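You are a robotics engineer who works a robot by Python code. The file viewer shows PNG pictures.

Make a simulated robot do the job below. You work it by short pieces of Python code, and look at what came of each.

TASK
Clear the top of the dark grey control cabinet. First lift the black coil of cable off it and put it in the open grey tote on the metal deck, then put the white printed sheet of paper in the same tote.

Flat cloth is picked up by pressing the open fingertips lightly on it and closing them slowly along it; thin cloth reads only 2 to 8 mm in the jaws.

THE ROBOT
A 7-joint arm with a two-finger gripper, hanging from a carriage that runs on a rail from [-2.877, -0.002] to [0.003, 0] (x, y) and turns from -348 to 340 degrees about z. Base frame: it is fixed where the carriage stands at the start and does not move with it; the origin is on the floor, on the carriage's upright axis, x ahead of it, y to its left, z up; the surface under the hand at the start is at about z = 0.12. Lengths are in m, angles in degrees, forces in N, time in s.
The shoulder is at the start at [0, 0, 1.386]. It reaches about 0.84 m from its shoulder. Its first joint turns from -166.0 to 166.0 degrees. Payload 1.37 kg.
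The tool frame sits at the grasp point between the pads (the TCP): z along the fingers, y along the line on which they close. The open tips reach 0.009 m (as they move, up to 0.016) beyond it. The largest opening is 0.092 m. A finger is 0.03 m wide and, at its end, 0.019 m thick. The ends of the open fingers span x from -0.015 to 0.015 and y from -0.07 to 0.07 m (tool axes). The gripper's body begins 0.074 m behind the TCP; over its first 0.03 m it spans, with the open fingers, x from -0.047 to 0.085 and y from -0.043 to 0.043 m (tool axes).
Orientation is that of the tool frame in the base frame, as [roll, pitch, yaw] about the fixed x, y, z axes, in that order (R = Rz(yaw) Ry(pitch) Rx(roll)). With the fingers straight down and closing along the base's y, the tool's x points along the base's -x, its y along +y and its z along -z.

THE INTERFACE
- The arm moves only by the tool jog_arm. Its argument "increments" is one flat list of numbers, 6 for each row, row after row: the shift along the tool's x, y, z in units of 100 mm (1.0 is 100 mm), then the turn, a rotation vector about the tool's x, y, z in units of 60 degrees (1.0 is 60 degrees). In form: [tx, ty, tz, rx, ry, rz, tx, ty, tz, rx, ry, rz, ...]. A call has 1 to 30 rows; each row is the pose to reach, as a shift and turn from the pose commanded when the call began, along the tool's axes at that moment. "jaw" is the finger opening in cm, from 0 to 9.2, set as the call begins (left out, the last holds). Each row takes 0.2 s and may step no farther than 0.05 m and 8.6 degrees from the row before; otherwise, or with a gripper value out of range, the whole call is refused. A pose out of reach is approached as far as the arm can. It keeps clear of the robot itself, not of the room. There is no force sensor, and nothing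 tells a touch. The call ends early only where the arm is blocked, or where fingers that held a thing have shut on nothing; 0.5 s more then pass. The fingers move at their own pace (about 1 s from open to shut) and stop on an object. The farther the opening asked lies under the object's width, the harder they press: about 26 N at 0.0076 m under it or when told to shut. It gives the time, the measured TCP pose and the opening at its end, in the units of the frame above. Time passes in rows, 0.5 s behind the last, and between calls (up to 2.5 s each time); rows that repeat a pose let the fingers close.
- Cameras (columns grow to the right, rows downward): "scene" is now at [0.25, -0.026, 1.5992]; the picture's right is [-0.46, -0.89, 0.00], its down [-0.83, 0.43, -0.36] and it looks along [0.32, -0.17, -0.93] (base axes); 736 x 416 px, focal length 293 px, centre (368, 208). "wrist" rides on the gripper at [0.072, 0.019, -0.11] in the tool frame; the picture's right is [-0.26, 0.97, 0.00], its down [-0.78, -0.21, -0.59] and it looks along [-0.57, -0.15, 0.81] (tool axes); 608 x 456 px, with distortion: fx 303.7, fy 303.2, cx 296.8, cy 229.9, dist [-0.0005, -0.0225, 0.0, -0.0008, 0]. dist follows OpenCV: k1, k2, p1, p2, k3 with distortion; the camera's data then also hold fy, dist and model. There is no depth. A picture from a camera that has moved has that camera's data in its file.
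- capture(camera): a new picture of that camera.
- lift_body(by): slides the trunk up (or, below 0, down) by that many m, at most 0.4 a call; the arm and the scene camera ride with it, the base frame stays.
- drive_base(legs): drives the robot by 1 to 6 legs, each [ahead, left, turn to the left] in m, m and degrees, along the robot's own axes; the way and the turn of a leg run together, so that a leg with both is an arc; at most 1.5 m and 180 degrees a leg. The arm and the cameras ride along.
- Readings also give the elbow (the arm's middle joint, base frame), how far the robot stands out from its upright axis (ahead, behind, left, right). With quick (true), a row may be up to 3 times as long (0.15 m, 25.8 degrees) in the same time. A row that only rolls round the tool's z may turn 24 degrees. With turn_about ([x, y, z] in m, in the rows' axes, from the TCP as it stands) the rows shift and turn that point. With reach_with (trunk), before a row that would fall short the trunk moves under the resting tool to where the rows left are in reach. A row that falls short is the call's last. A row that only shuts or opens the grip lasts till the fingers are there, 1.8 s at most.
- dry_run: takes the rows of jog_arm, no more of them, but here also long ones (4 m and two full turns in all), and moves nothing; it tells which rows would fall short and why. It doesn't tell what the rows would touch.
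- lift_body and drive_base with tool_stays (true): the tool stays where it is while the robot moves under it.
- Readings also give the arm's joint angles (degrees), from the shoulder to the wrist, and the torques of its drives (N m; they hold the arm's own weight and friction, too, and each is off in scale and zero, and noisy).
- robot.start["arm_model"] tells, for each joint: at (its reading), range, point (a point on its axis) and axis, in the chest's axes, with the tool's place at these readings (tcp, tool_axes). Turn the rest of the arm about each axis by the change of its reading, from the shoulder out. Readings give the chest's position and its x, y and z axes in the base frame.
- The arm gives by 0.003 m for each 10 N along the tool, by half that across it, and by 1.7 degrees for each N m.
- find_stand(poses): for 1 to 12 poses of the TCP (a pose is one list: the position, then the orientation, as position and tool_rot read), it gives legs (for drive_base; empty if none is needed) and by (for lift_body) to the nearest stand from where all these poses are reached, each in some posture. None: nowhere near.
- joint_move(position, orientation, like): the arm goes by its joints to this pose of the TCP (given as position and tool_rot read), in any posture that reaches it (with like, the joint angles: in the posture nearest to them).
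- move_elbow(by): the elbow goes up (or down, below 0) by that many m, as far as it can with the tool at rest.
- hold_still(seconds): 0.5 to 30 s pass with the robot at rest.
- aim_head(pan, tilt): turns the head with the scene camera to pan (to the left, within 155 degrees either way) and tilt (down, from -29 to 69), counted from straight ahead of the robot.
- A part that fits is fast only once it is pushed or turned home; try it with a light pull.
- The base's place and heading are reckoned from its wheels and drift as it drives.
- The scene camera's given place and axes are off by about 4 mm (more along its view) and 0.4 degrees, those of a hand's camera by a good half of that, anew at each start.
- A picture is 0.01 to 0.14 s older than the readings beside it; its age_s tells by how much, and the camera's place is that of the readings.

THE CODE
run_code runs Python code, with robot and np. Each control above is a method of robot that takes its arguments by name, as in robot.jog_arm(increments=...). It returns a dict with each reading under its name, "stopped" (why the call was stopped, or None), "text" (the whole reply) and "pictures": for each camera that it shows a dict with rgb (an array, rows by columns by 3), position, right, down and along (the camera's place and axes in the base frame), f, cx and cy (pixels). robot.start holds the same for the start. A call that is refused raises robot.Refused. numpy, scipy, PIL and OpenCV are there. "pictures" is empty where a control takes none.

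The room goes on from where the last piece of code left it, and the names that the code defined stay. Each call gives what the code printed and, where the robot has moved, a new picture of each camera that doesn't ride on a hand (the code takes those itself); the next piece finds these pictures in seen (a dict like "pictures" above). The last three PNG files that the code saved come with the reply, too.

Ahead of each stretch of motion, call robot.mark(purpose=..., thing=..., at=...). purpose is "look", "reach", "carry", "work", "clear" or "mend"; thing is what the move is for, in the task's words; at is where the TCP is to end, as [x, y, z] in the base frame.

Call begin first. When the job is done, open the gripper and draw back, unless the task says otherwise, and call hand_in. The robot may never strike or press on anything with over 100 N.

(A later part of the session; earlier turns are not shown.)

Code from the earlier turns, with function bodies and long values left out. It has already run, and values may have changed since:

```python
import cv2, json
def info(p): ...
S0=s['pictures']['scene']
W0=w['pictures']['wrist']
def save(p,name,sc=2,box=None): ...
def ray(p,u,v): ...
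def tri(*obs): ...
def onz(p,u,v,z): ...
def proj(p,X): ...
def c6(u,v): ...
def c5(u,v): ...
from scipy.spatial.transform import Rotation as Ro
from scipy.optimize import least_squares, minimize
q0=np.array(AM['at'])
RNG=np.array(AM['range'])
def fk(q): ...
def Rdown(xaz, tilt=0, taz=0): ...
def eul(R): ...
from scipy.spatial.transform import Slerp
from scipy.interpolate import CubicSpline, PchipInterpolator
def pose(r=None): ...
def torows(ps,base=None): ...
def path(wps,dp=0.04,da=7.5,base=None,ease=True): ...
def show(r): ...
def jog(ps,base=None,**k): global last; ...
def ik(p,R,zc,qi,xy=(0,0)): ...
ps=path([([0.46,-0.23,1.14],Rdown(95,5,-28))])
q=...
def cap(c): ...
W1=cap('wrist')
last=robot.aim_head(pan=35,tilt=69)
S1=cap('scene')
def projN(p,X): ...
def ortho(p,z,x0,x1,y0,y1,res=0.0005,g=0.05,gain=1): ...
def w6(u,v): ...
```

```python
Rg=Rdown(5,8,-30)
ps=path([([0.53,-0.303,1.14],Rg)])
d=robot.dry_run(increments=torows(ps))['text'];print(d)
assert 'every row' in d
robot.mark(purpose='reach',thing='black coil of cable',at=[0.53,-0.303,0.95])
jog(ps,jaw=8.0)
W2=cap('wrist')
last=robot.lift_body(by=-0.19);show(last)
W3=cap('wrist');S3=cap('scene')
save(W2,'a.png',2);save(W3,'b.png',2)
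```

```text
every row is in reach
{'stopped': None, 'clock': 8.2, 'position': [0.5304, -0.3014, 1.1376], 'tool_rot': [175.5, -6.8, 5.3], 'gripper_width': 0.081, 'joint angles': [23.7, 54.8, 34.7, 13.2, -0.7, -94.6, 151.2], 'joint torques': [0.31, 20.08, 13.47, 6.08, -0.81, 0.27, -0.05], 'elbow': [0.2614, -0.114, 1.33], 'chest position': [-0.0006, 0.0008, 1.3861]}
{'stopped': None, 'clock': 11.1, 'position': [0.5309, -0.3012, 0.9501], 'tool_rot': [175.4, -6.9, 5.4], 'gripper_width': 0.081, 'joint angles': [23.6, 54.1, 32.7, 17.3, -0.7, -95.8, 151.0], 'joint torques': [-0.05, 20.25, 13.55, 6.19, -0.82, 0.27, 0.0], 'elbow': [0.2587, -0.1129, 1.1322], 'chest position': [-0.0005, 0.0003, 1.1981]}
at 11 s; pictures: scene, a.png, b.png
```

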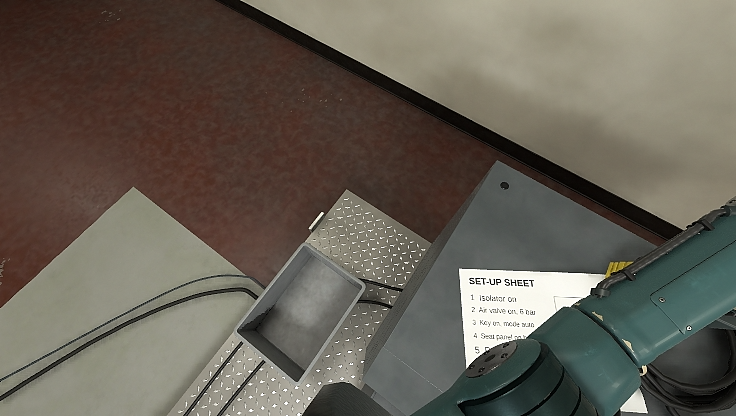

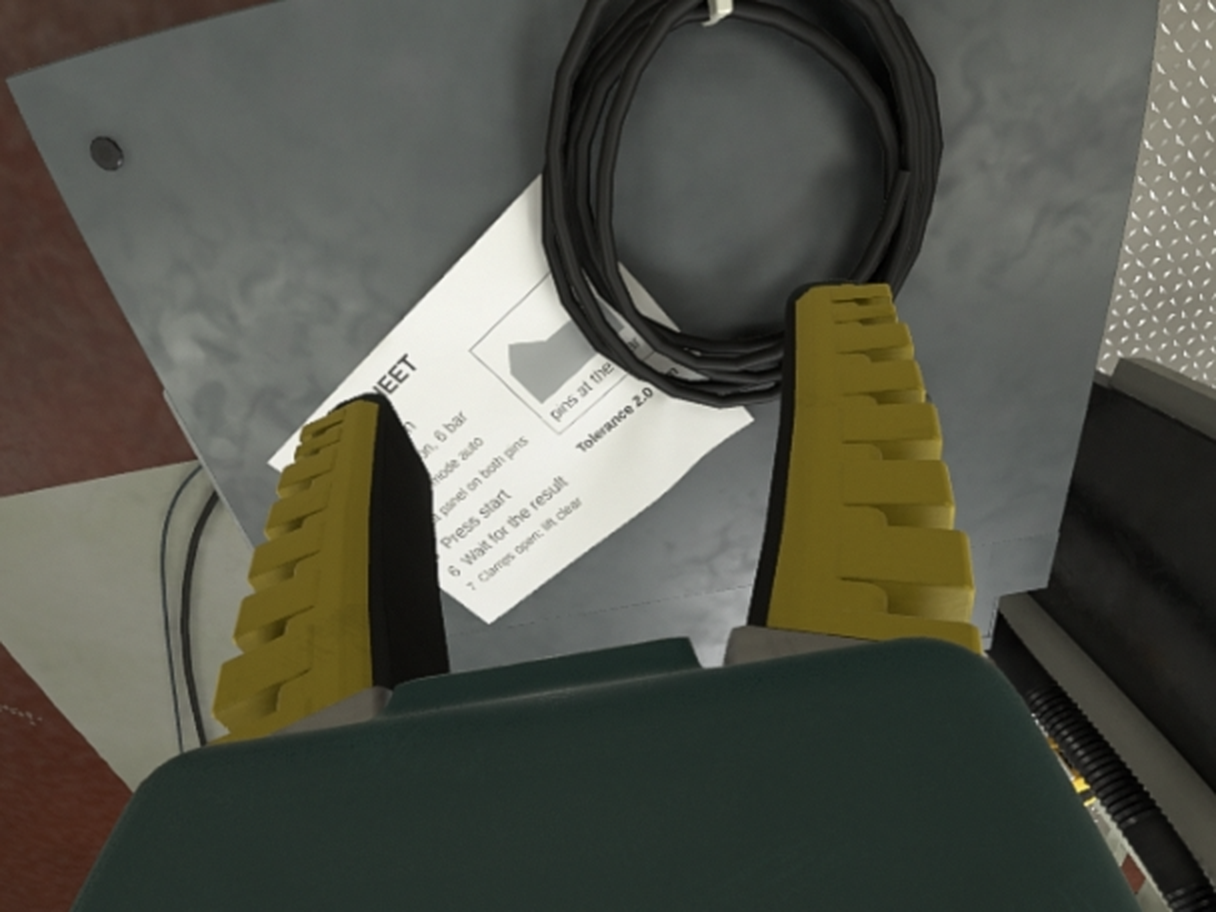

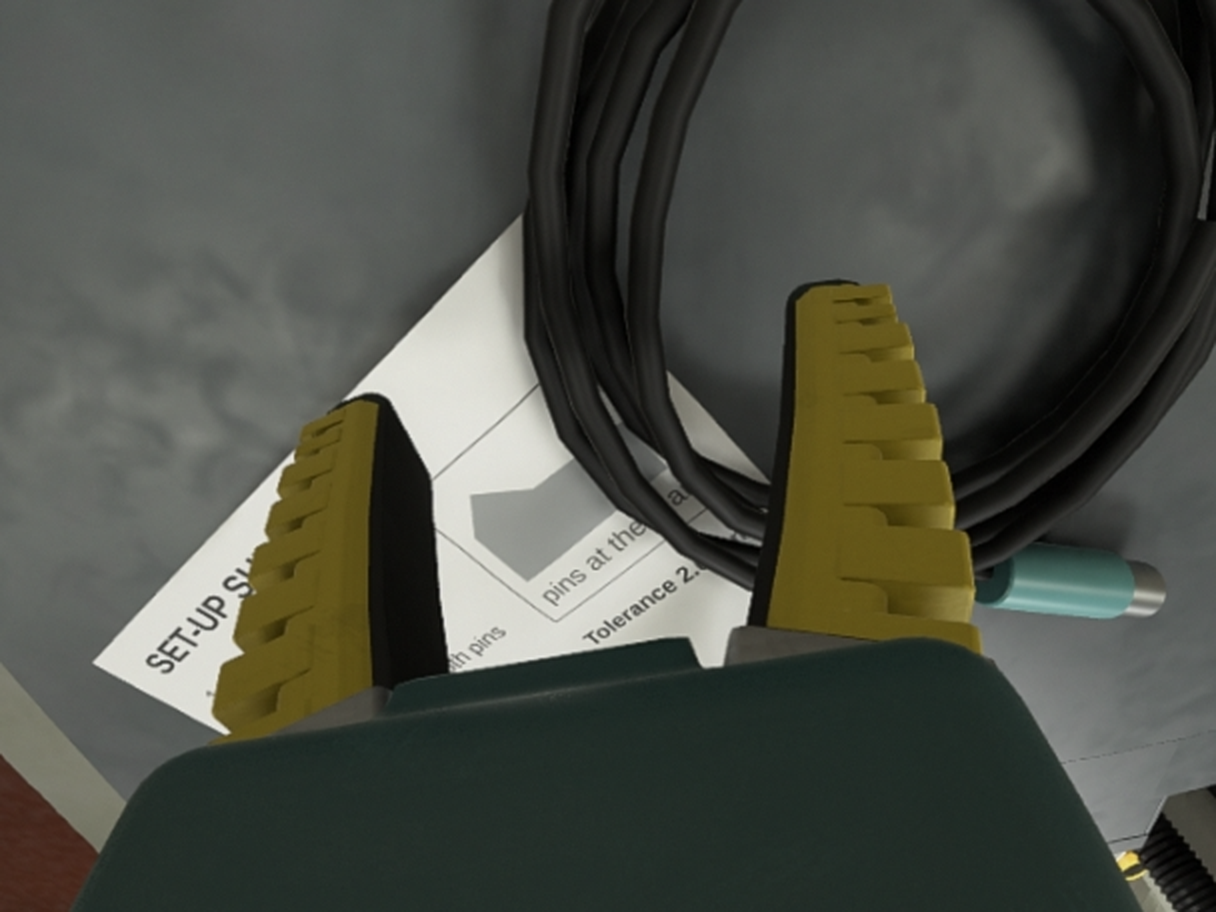

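```python
def h(u,v): return (u/2-.25,v/2-.25)
IM=dict(S0=S0,S1=S1,S3=S3,W0=W0,W1=W1,W2=W2,W3=W3)
OB={
'corner':dict(S0=h(592,362),W0=h(580,617),S1=h(941,390),W2=h(7,79),S3=(497,160)),
'bolt':dict(S0=h(629.5,378),W0=h(515,590),S1=h(949.5,432),W2=h(106,153),S3=(504.5,185.5)),
'p1':dict(S0=c6(113,918),W0=h(393,363),S1=h(874,563),W2=h(268,462),W3=h(93,662),S3=(459,268)),
'p2':dict(S0=c6(422,424),W0=w6(626,587)),
'p3':dict(S0=c6(846,627),W1=h(503,432),S1=h(1144,778),W2=h(753,418)),
'p4':dict(S0=c6(575,1185),W1=h(105,125),W2=h(489,623)),
'f1':dict(W0=w6(626,260),W1=h(567,129),W2=h(470,350),S0=c6(388,655)),
'f2':dict(W0=w6(233,50),W1=h(464,240),W2=h(560,434),W3=h(555,622)),
'g1':dict(W0=w6(526,280),W1=h(575,180),W2=h(509,344),W3=h(470,494)),
'g2':dict(W0=w6(340,143),W1=h(504,219),W2=h(541,403),W3=h(527,582)),
'g3':dict(W0=w6(480,208),W1=h(538,181),W2=h(510,373),W3=h(474,538)),
'tote':dict(S0=c5(540,462),W0=(250+360/6-.42,165/6-.42),S1=(240+865/7-.43,240+355/7-.43)),
}
def corr(p,d):
    A=np.c_[p['right'],p['down'],p['along']];B=A@Ro.from_rotvec(np.radians(d[3:6])).as_matrix()
    q=dict(p);q['position']=p['position']+A@d[:3]/1000;q['right'],q['down'],q['along']=B.T;return q
def BA(OB,IM,sp=0.7,sa=0.15):
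    names=list(OB);ims=list(IM)
    X0=np.array([tri(*[(IM[k],*v) for k,v in OB[n].items()])[0] for n in names])
    def cams(x): return {k:corr(IM[k],(x[:6] if k[0]=='S' else x[6:12])+x[12+6*i:18+6*i]) for i,k in enumerate(ims)}
    m=12+6*len(ims)
    def f(x):
        C=cams(x);X=x[m:].reshape(-1,3)/1000;r=[]
        for n,Xi in zip(names,X):
            for k,v in OB[n].items(): r+=list((proj(C[k],Xi)-v)/0.4)
        return np.r_[r,x[:m]/np.r_[4,4,6,.4,.4,.4,2.4,2.4,3.5,.24,.24,.24,([sp]*3+[sa]*3)*len(ims)]]
    r=least_squares(f,np.r_[np.zeros(m),X0.ravel()*1000]);sd=np.sqrt(np.diag(np.linalg.inv(r.jac.T@r.jac)))
    print('cost',r.cost,len(r.fun)-len(r.x));print(r.x[:m].reshape(-1,6).round(2))
    for i,n in enumerate(names): print(n,r.x[m+3*i:m+3*i+3].round(1),sd[m+3*i:m+3*i+3].round(1))
    return r.x,cams(r.x)
xb,C=BA(OB,IM)
save(np.hstack([ortho(C['W2'],0.88,0.38,0.68,-0.54,-0.22,gain=1.6),ortho(C['W3'],0.88,0.38,0.68,-0.54,-0.22,gain=1.6)]),'b.png',1)
save(np.hstack([ortho(C[k],0.29,-0.1,0.4,-0.08,0.47,0.0007,gain=1.3) for k in('S1','S3')]),'a.png',1)
```

```text
cost 24.137430151836174 60
[[ 3.7   5.9  -4.54  0.34 -0.3   0.16]
 [ 0.08  1.27  2.33 -0.43 -0.02  0.07]
 [-0.01  0.25  0.07  0.05 -0.04  0.07]
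 [ 0.24 -0.03  0.06 -0.07 -0.03 -0.07]
 [-0.11 -0.04 -0.19  0.07  0.03  0.02]
 [ 0.13  0.13 -0.43  0.02 -0.03 -0.05]
 [ 0.11  0.15  0.42 -0.09  0.1  -0.02]
 [-0.44  0.25  0.33 -0.17 -0.04  0.06]
 [ 0.21 -0.41 -0.23  0.08 -0.04  0.04]]
corner [670.9 -13.  862.6] [1.4 1.1 3.4]
bolt [622.3 -51.5 865.7] [1.2 1.  3.3]
p1 [416.6 -55.4 864.8] [0.8 0.8 3.3]
p2 [ 564.  -288.6  866.3] [1.7 2.  3.9]
p3 [ 383.5 -403.2  872.1] [1.1 1.3 3.5]
p4 [ 234.6 -169.9  869.5] [1.3 0.9 3.6]
f1 [ 468.8 -219.7  864.8] [0.8 0.7 3.3]
f2 [ 396.7 -265.5  866.3] [0.8 0.8 3.3]
g1 [ 468.  -246.4  864.7] [0.8 0.8 3.3]
g2 [ 422.9 -258.5  867.5] [0.8 0.8 3.3]
g3 [ 447.5 -242.4  865. ] [0.8 0.7 3.3]
tote [331.  122.4 333.5] [ 2.6  2.6 29.7]
at 11 s; pictures: b.png, a.png
```

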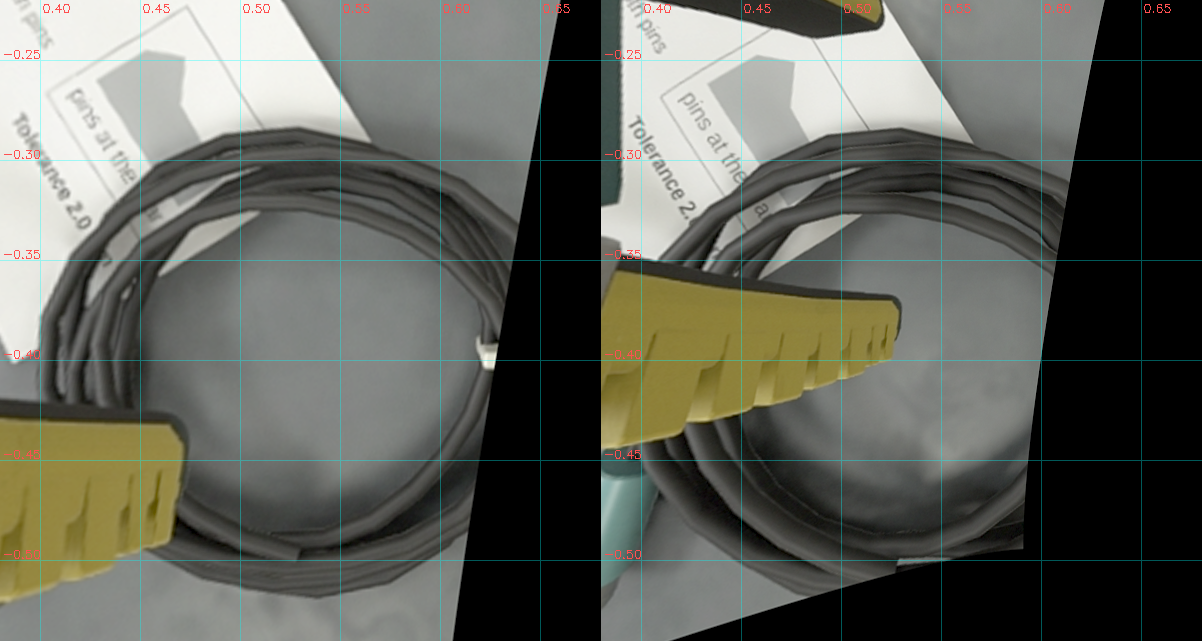

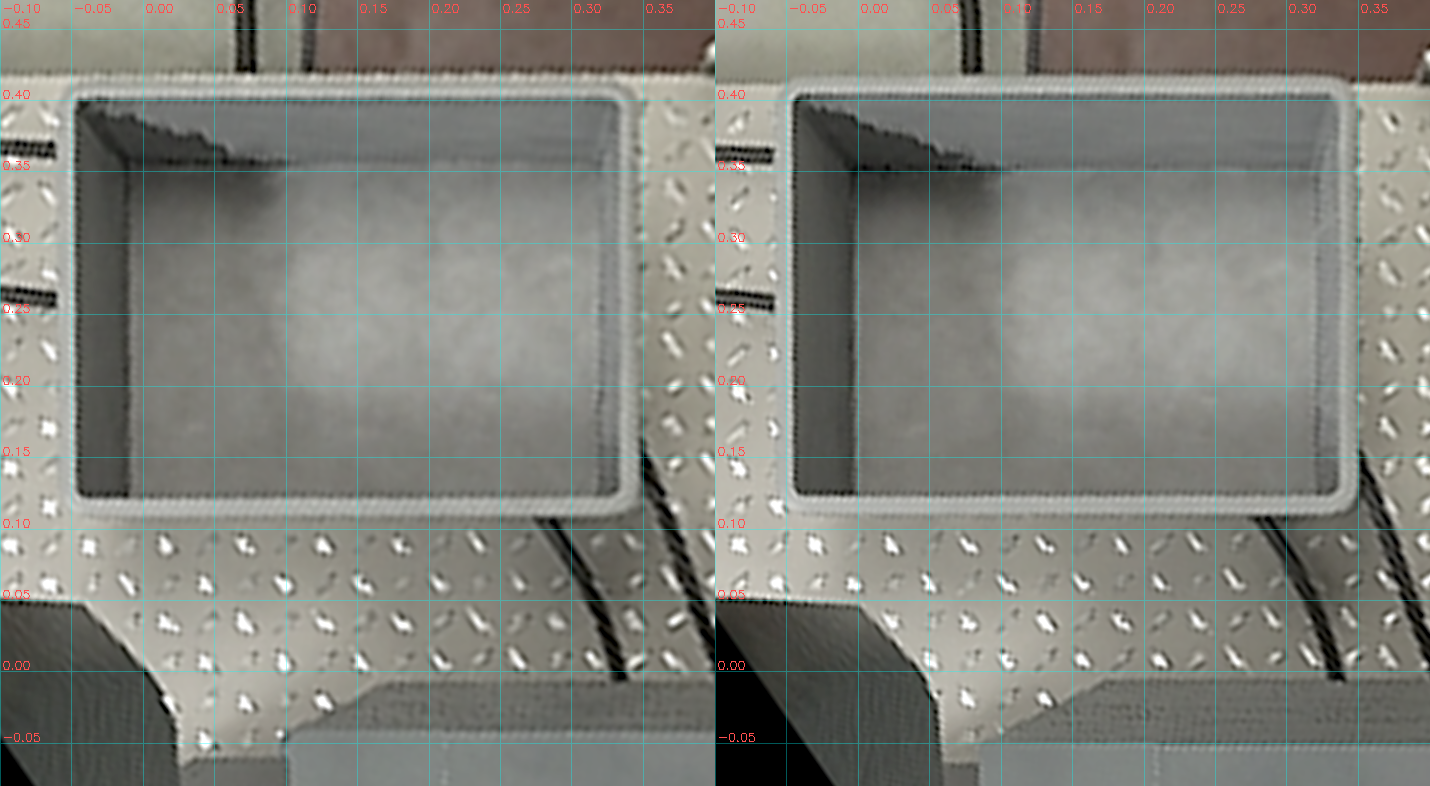

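```python
def capc(c): return corr(cap(c),xb[:6] if c=='scene' else xb[6:12])
Rg=Rdown(3,8,-30);pg=np.array([0.528,-0.305,0.886])
ps=path([(pg,Rg)],dp=0.02)
d=robot.dry_run(increments=torows(ps))['text'];print(d)
assert 'every row' in d
robot.mark(purpose='reach',thing='black coil of cable',at=pg.tolist())
jog(ps)
W4=capc('wrist')
last=robot.jog_arm(increments=[0]*6,jaw=0);show(last)
W5=capc('wrist');G=pose()
save(np.hstack([W4['rgb'],W5['rgb']]),'a.png',1.4)
```

```text
every row is in reach
{'stopped': None, 'clock': 12.4, 'position': [0.5274, -0.3055, 0.8863], 'tool_rot': [175.5, -6.5, 3.3], 'gripper_width': 0.081, 'joint angles': [24.0, 51.8, 27.5, 17.1, -1.0, -88.6, 153.0], 'joint torques': [-0.03, 19.57, 13.54, 6.06, -0.89, 0.17, -0.03], 'elbow': [0.2568, -0.1158, 1.106], 'chest position': [-0.0004, 0.0003, 1.1981]}
{'stopped': None, 'clock': 14.1, 'position': [0.5271, -0.3042, 0.8869], 'tool_rot': [176.0, -6.4, 3.3], 'gripper_width': 0.0293, 'joint angles': [24.2, 52.4, 27.2, 16.9, -0.5, -88.8, 152.7], 'joint torques': [0.98, 18.69, 11.95, 5.11, -1.3, 0.0, 0.07], 'elbow': [0.2554, -0.1157, 1.1096], 'chest position': [-0.0002, 0.0004, 1.1981]}
at 14 s; pictures: scene, a.png
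```

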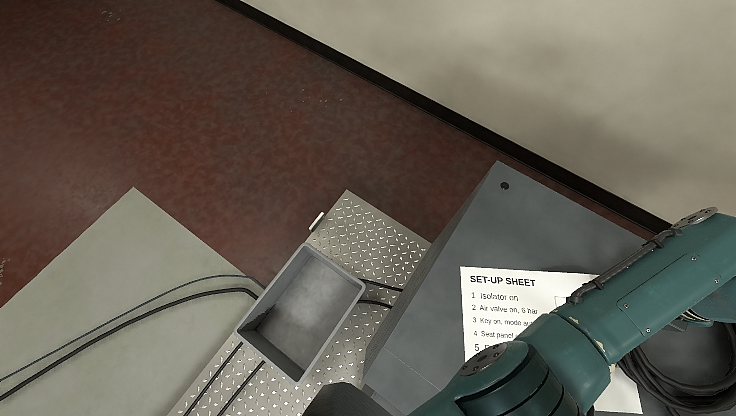

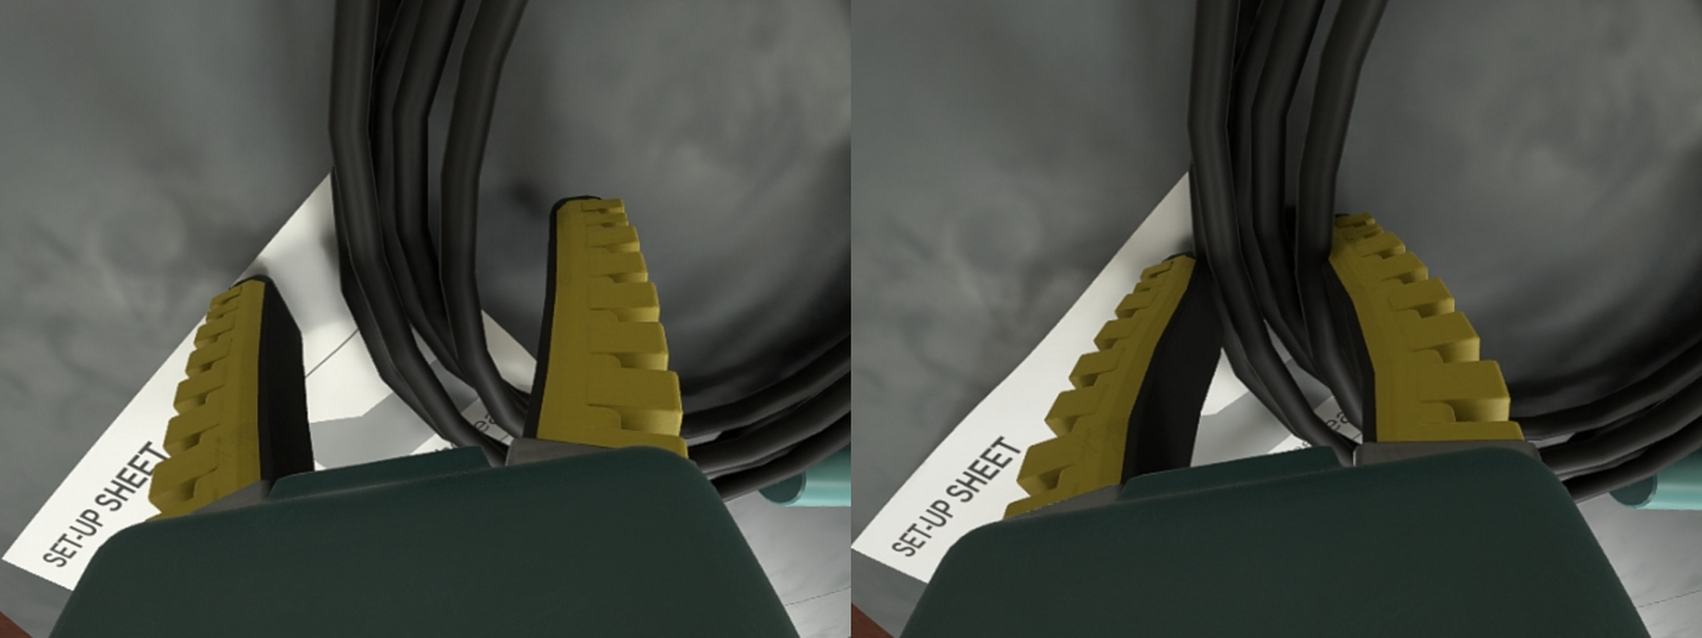

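```python
ps=path([([0.526,-0.303,0.93],Rg),([0.52,-0.29,1.0],Rg)],dp=0.025)
d=robot.dry_run(increments=torows(ps))['text'];print(d)
assert 'every row' in d
robot.mark(purpose='carry',thing='black coil of cable',at=[0.52,-0.29,1.0])
jog(ps)
W6=capc('wrist');S6=capc('scene')
save(W6,'a.png',2);save(S6,'b.png',2)
```

```text
every row is in reach
{'stopped': None, 'clock': 16.5, 'position': [0.5198, -0.2878, 0.9968], 'tool_rot': [175.6, -6.6, 2.7], 'gripper_width': 0.0289, 'joint angles': [22.7, 51.9, 39.7, 20.1, -1.2, -103.8, 154.4], 'joint torques': [-0.02, 22.99, 15.71, 7.25, -1.61, 0.54, -0.09], 'elbow': [0.2571, -0.1062, 1.1434], 'chest position': [-0.0008, 0.0005, 1.1981]}
at 17 s; pictures: scene, a.png, b.png
```

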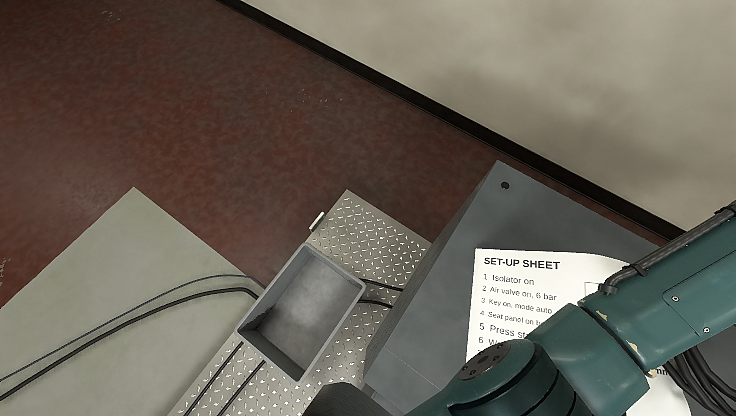

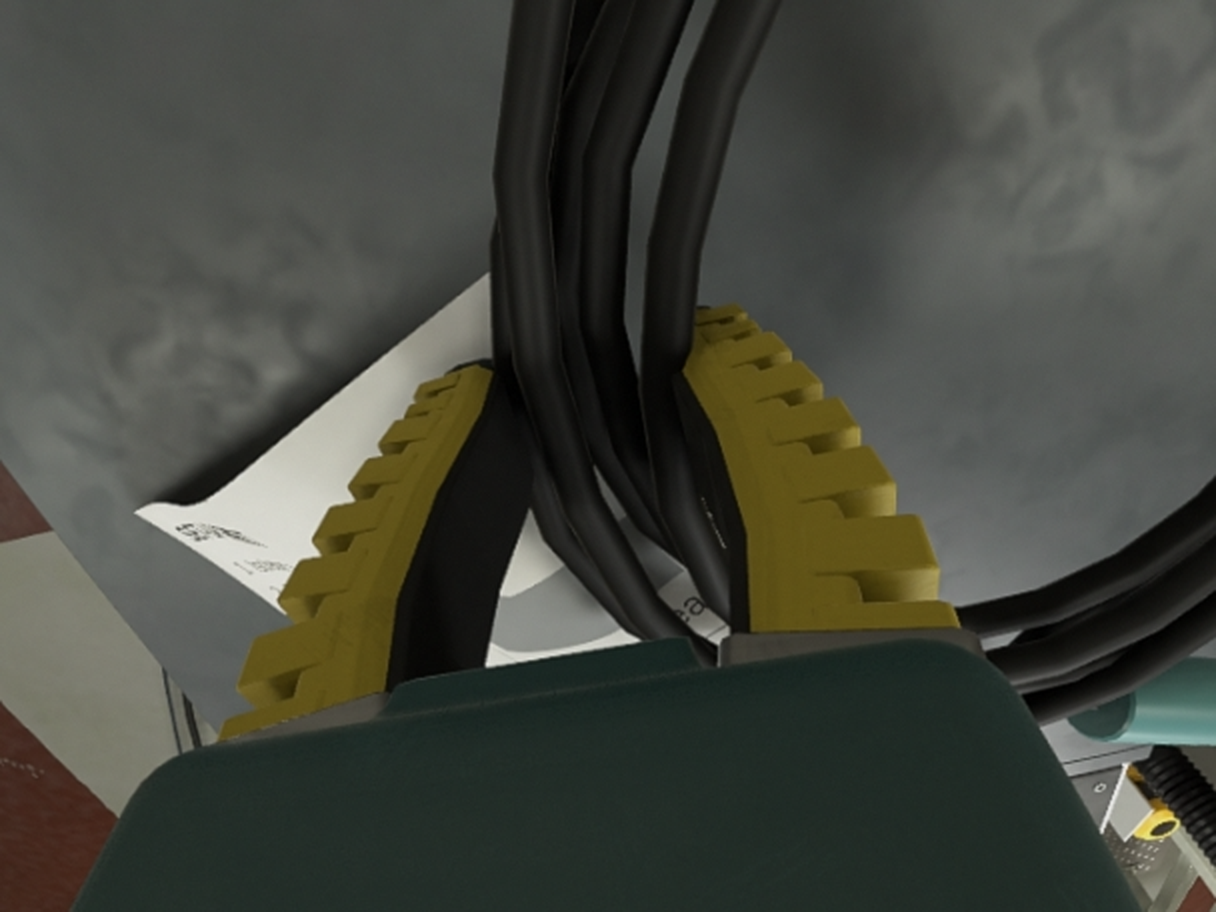

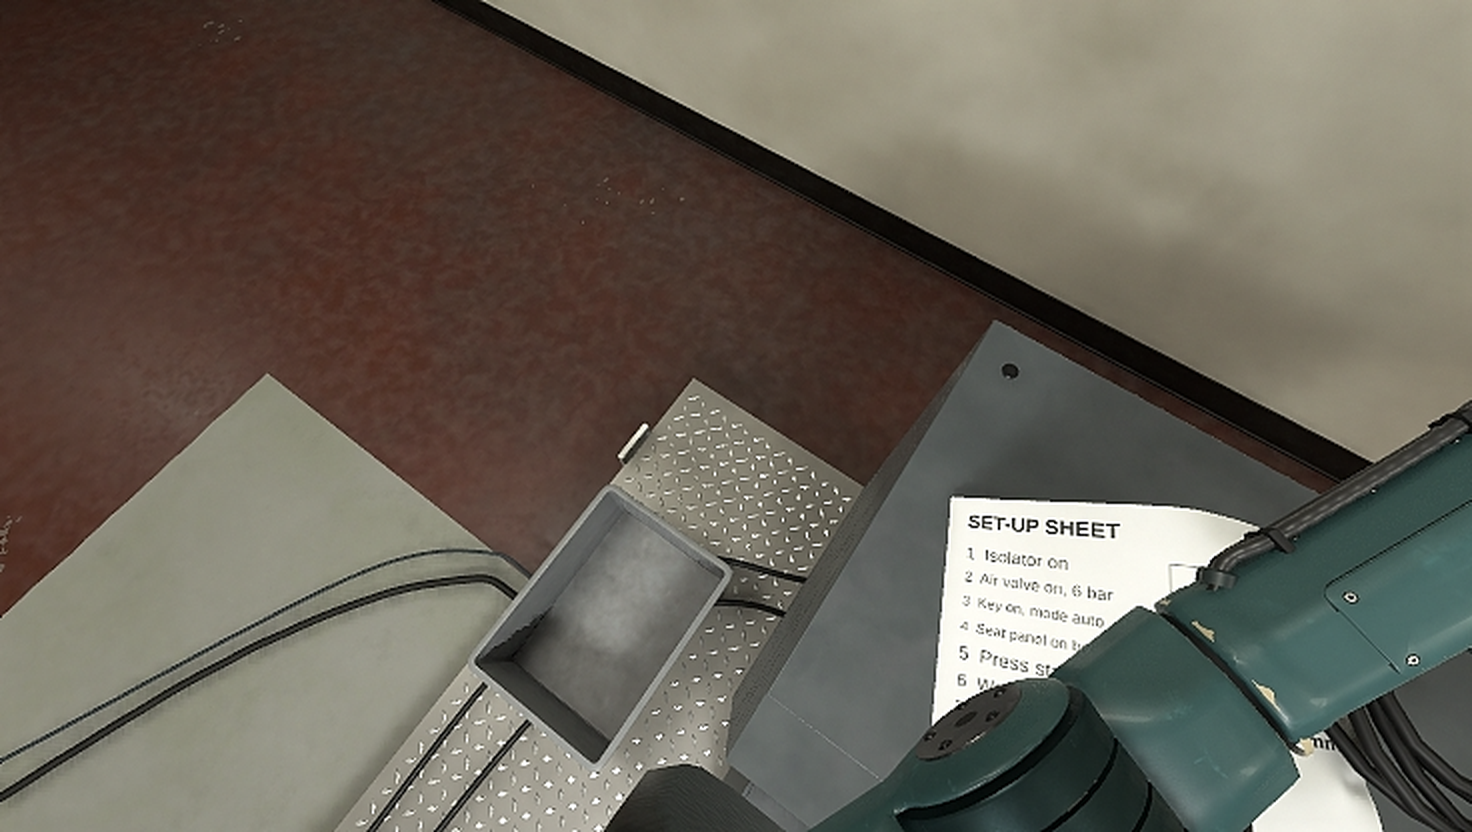

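```python
B=(np.array([0.52,-0.29,1.0]),Rg)
robot.mark(purpose='mend',thing='black coil of cable',at=[0.528,-0.305,0.891])
jog(path([([0.526,-0.303,0.93],Rg),([0.528,-0.305,0.891],Rg)],dp=0.022,base=B),base=B)
last=robot.jog_arm(increments=[0]*6,jaw=7.0);show(last)
W7=capc('wrist');S7=capc('scene')
save(W7,'a.png',2)
save(ortho(W7,0.885,0.4,0.62,-0.42,-0.2,0.0003,gain=1.5),'b.png',1)
```

```text
{'stopped': None, 'clock': 18.6, 'position': [0.5292, -0.303, 0.8904], 'tool_rot': [174.7, -6.8, 2.8], 'gripper_width': 0.0283, 'joint angles': [23.6, 50.8, 28.3, 18.5, -1.8, -89.1, 153.8], 'joint torques': [0.09, 22.26, 15.33, 7.28, -1.4, 0.25, -0.11], 'elbow': [0.2559, -0.1105, 1.104], 'chest position': [-0.0006, 0.0004, 1.1981]}
{'stopped': None, 'clock': 19.6, 'position': [0.5299, -0.3039, 0.8901], 'tool_rot': [175.1, -6.9, 3.0], 'gripper_width': 0.0708, 'joint angles': [23.7, 51.4, 27.7, 18.2, -1.3, -89.0, 153.5], 'joint torques': [-0.16, 20.62, 12.95, 5.53, -0.89, 0.22, -0.01], 'elbow': [0.2595, -0.1111, 1.1031], 'chest position': [-0.0004, 0.0003, 1.1981]}
at 20 s; pictures: scene, a.png, b.png
```

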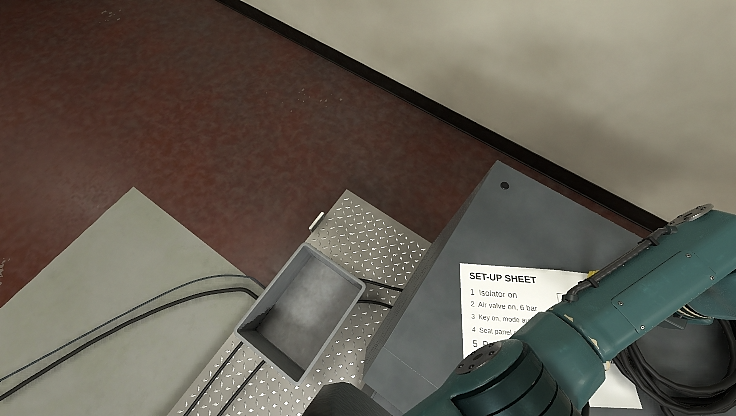

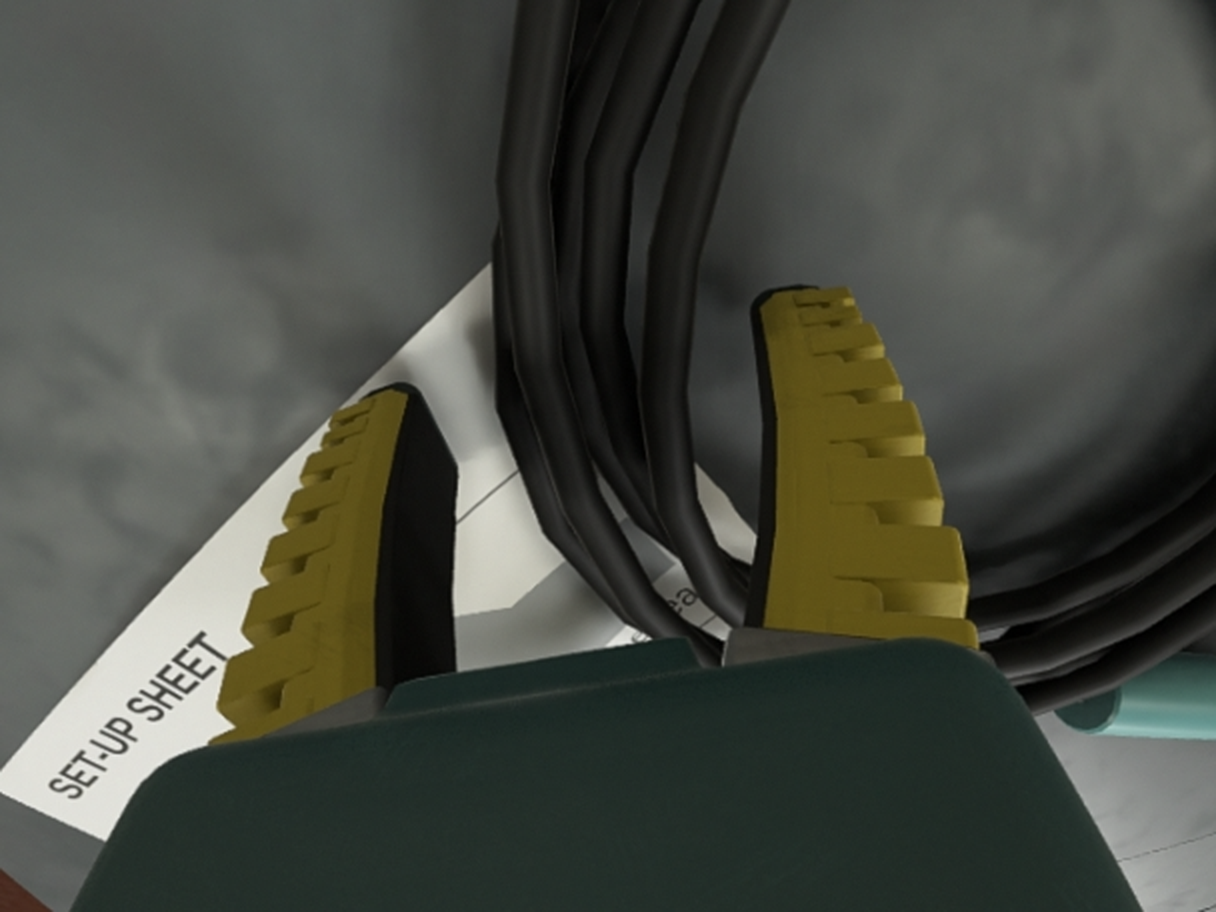

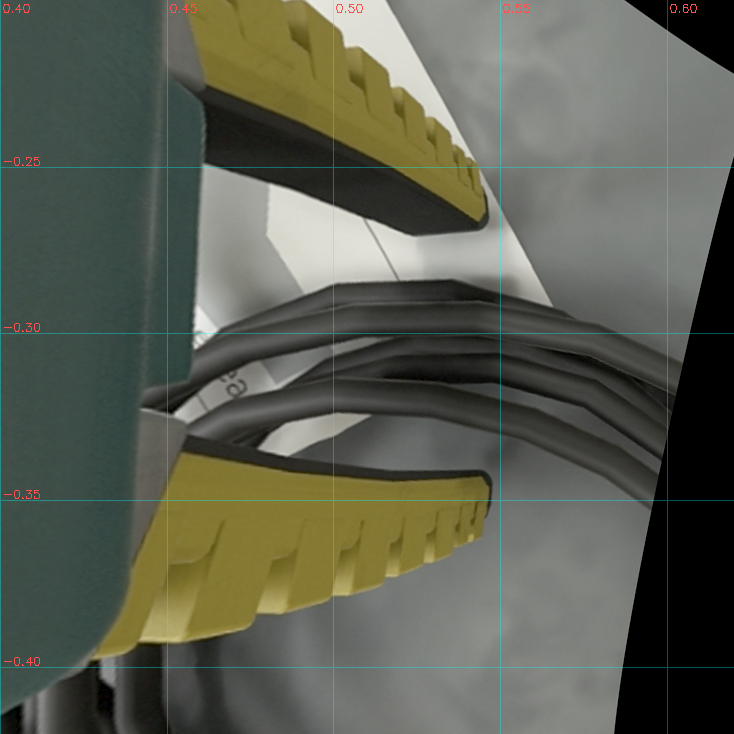

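```python
Rg=Rdown(1,9.5,13);pg=np.array([0.527,-0.303,0.891])
robot.mark(purpose='mend',thing='black coil of cable',at=pg.tolist())
jog(path([(pg,Rg)],da=5))
W8=capc('wrist')
last=robot.jog_arm(increments=[0]*6,jaw=0);show(last)
W9=capc('wrist');G=pose();S9=capc('scene')
save(np.hstack([W8['rgb'],W9['rgb']]),'a.png',1.4)
save(np.hstack([ortho(w,0.865,0.38,0.6,-0.36,-0.04,0.0004) for w in(W8,W9)]),'b.png',1)
```

```text
{'stopped': None, 'clock': 21.0, 'position': [0.5254, -0.3034, 0.891], 'tool_rot': [-178.1, -9.2, 0.9], 'gripper_width': 0.0708, 'joint angles': [26.5, 52.7, 27.4, 17.6, 5.9, -90.4, 152.8], 'joint torques': [0.18, 20.71, 13.74, 6.21, -0.64, 0.13, -0.06], 'elbow': [0.2546, -0.1296, 1.1095], 'chest position': [-0.0005, 0.0003, 1.1981]}
{'stopped': None, 'clock': 22.2, 'position': [0.5262, -0.3034, 0.891], 'tool_rot': [-178.1, -9.5, 1.2], 'gripper_width': 0.027, 'joint angles': [26.6, 52.6, 27.6, 17.7, 6.0, -90.5, 152.5], 'joint torques': [0.51, 19.17, 12.17, 5.05, -0.61, 0.16, 0.07], 'elbow': [0.2541, -0.127, 1.1128], 'chest position': [-0.0004, 0.0003, 1.1982]}
at 22 s; pictures: scene, a.png, b.png
```

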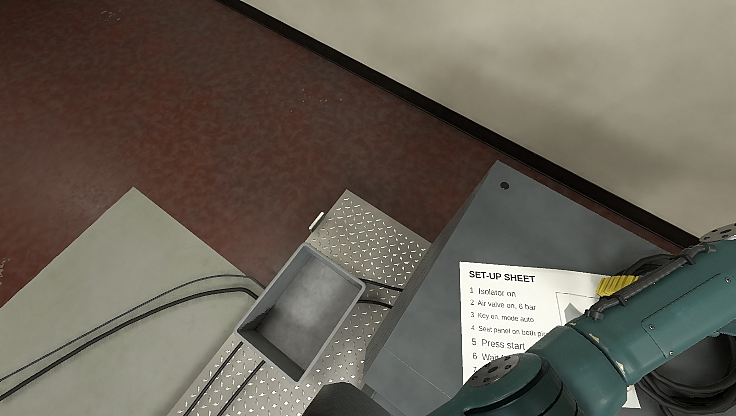

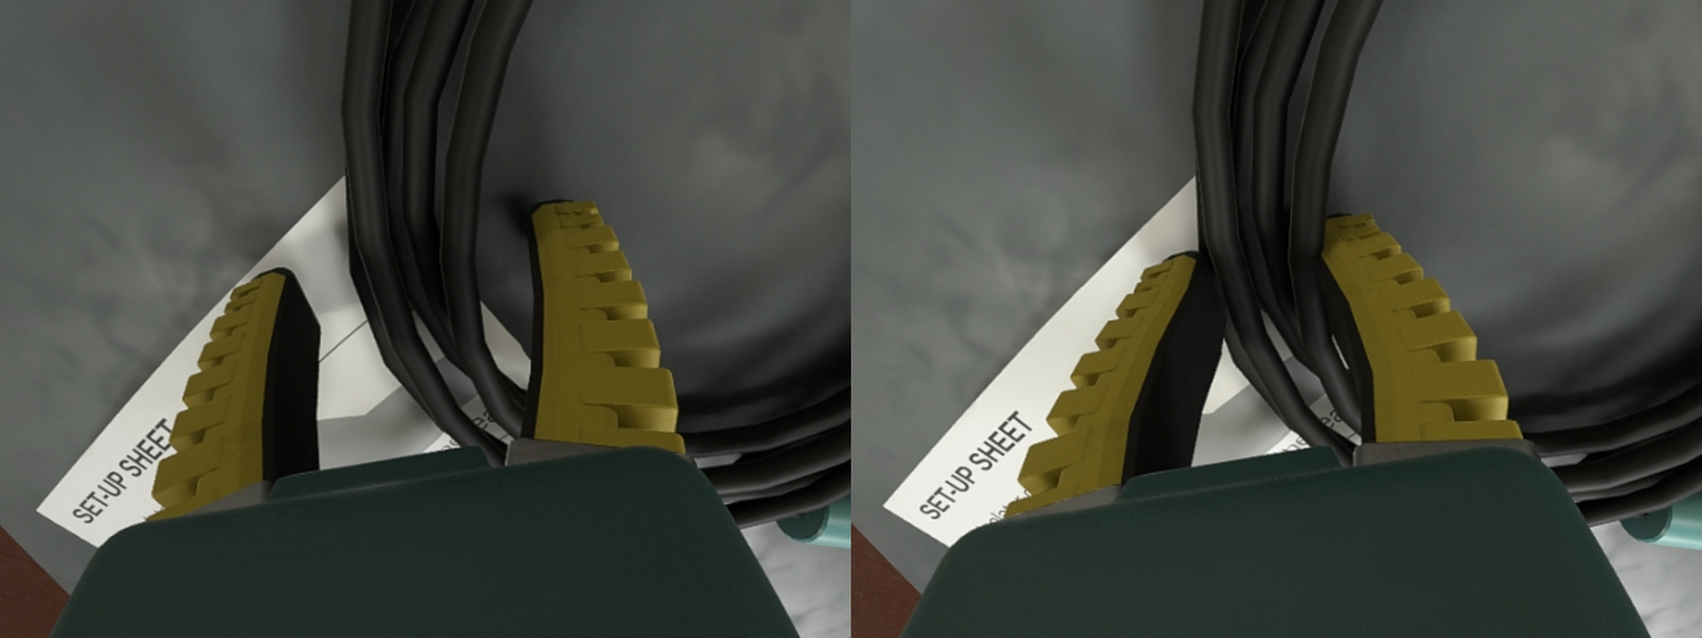

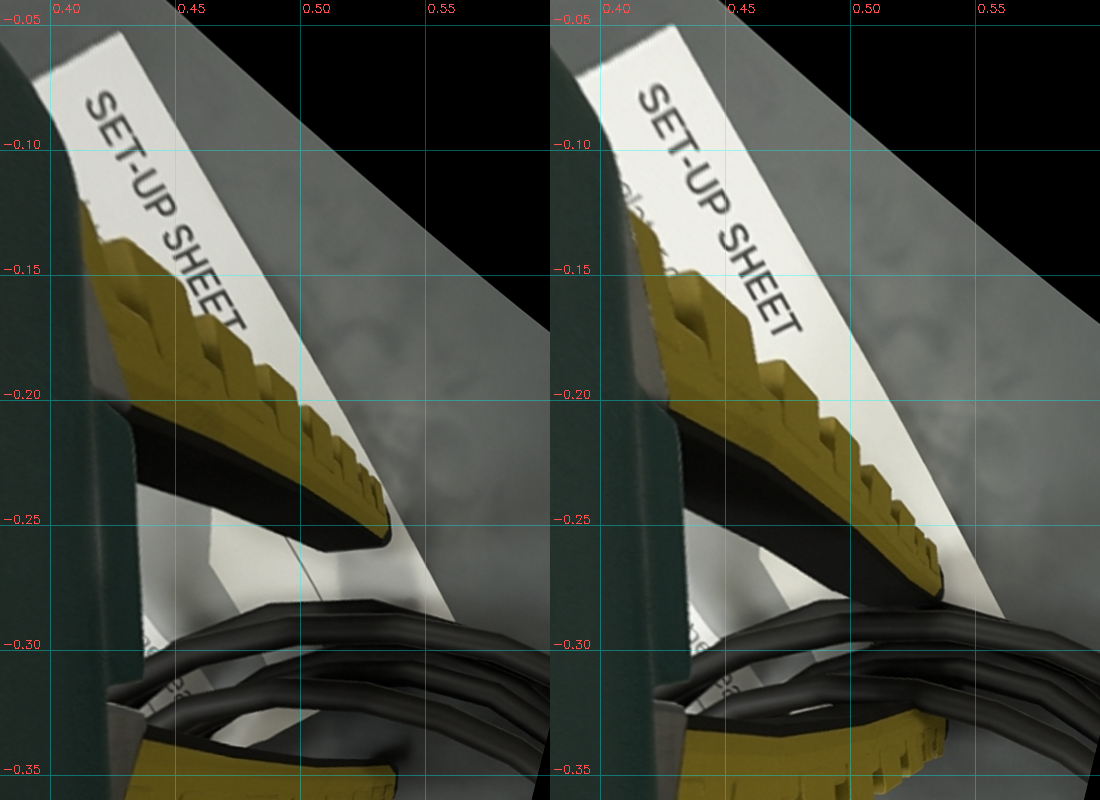

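```python
robot.mark(purpose='carry',thing='black coil of cable',at=[0.52,-0.295,0.97])
jog(path([([0.526,-0.303,0.92],Rg),([0.52,-0.295,0.97],Rg)],dp=0.02))
B=(np.array([0.52,-0.295,0.97]),Rg)
W10=capc('wrist');S10=capc('scene')
save(np.hstack([W9['rgb'],W10['rgb']]),'a.png',1.4);save(S10,'b.png',4,(436,150,736,416))
```

```text
{'stopped': None, 'clock': 23.8, 'position': [0.5175, -0.2984, 0.9685], 'tool_rot': [-177.8, -8.9, 0.5], 'gripper_width': 0.0476, 'joint angles': [26.3, 52.4, 36.7, 19.5, 6.0, -101.4, 154.7], 'joint torques': [0.07, 20.33, 13.17, 5.53, -0.61, 0.23, -0.03], 'elbow': [0.2511, -0.124, 1.1336], 'chest position': [-0.0004, 0.0003, 1.1981]}
at 24 s; pictures: scene, a.png, b.png
```

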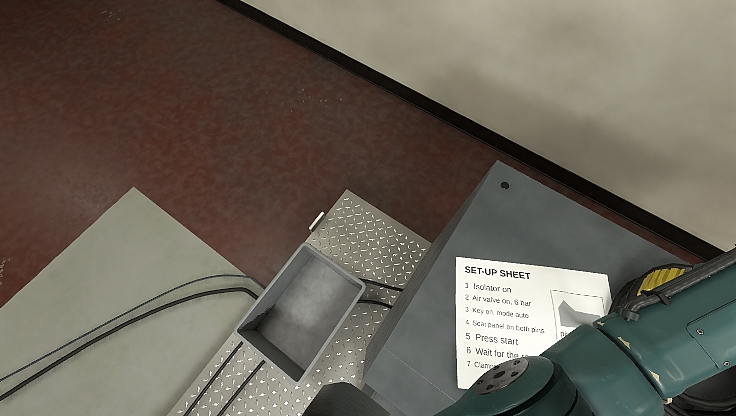

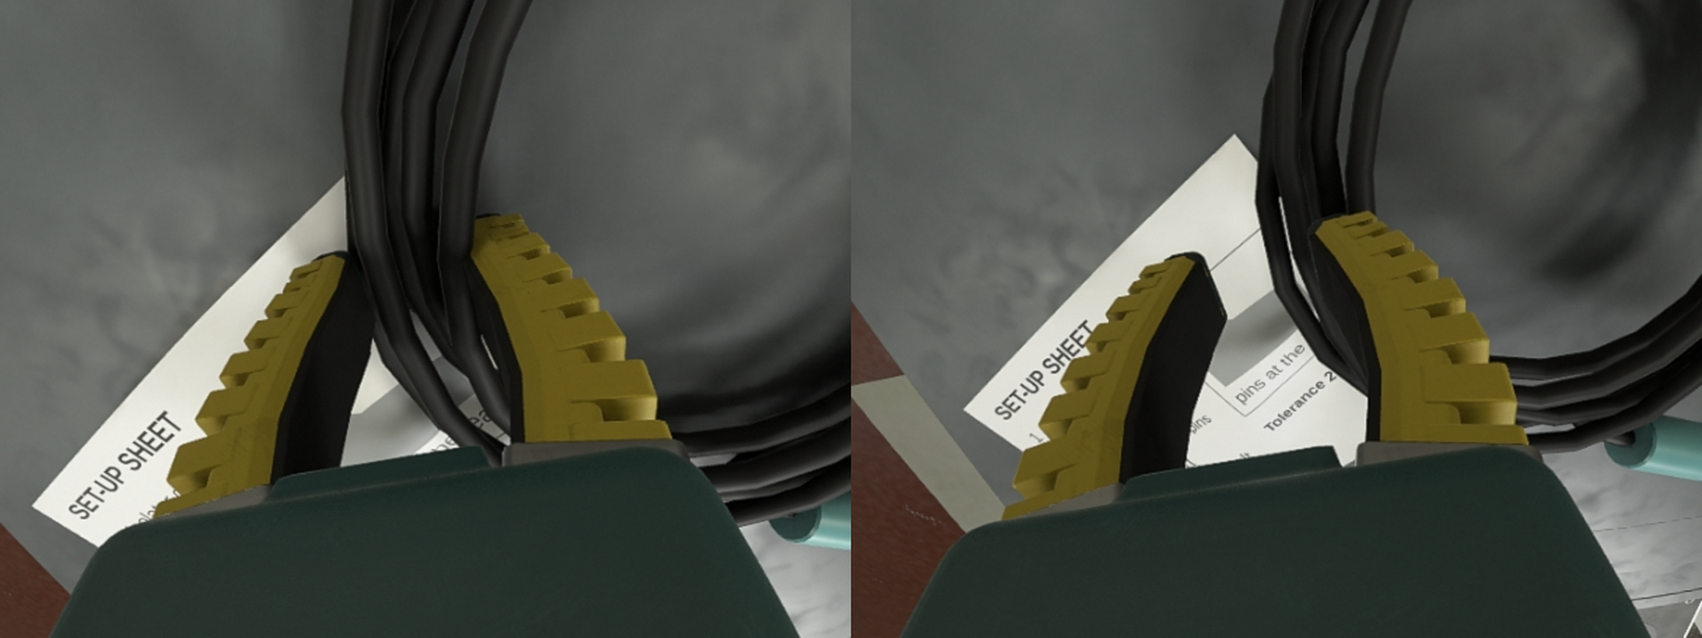

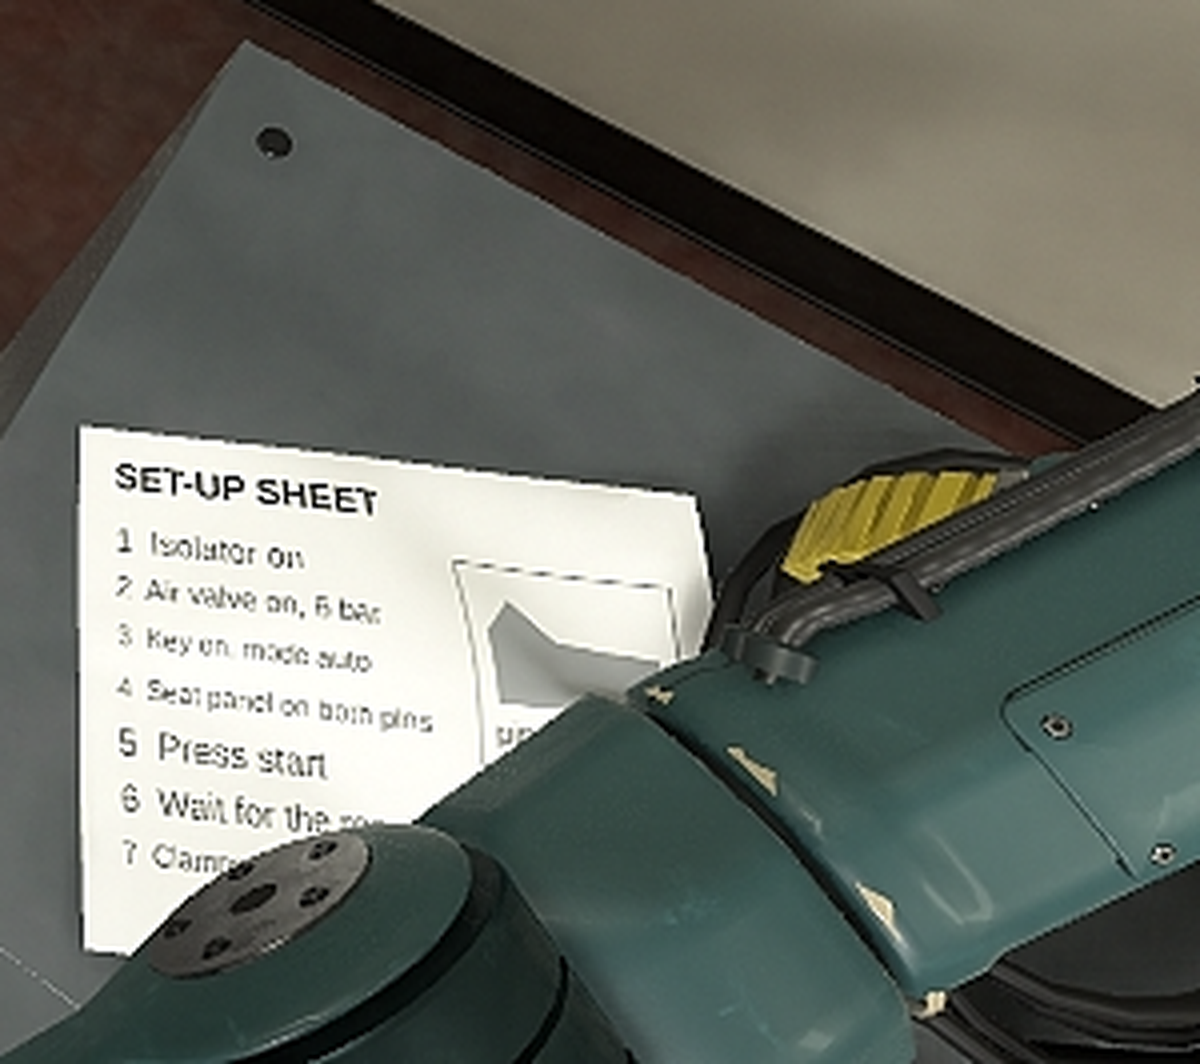

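```python
r=robot.capture(camera='wrist');print(r['text'])
W11=capc('wrist');S11=capc('scene')
save(W11,'a.png',2)
save(np.hstack([ortho(w,0.88,0.33,0.7,-0.6,-0.2,gain=1.6) for w in(S11,W11)]),'b.png',1)
save(S11,'c.png',2)
```

```text
taken
at 25 s; pictures: a.png, b.png, c.png
```

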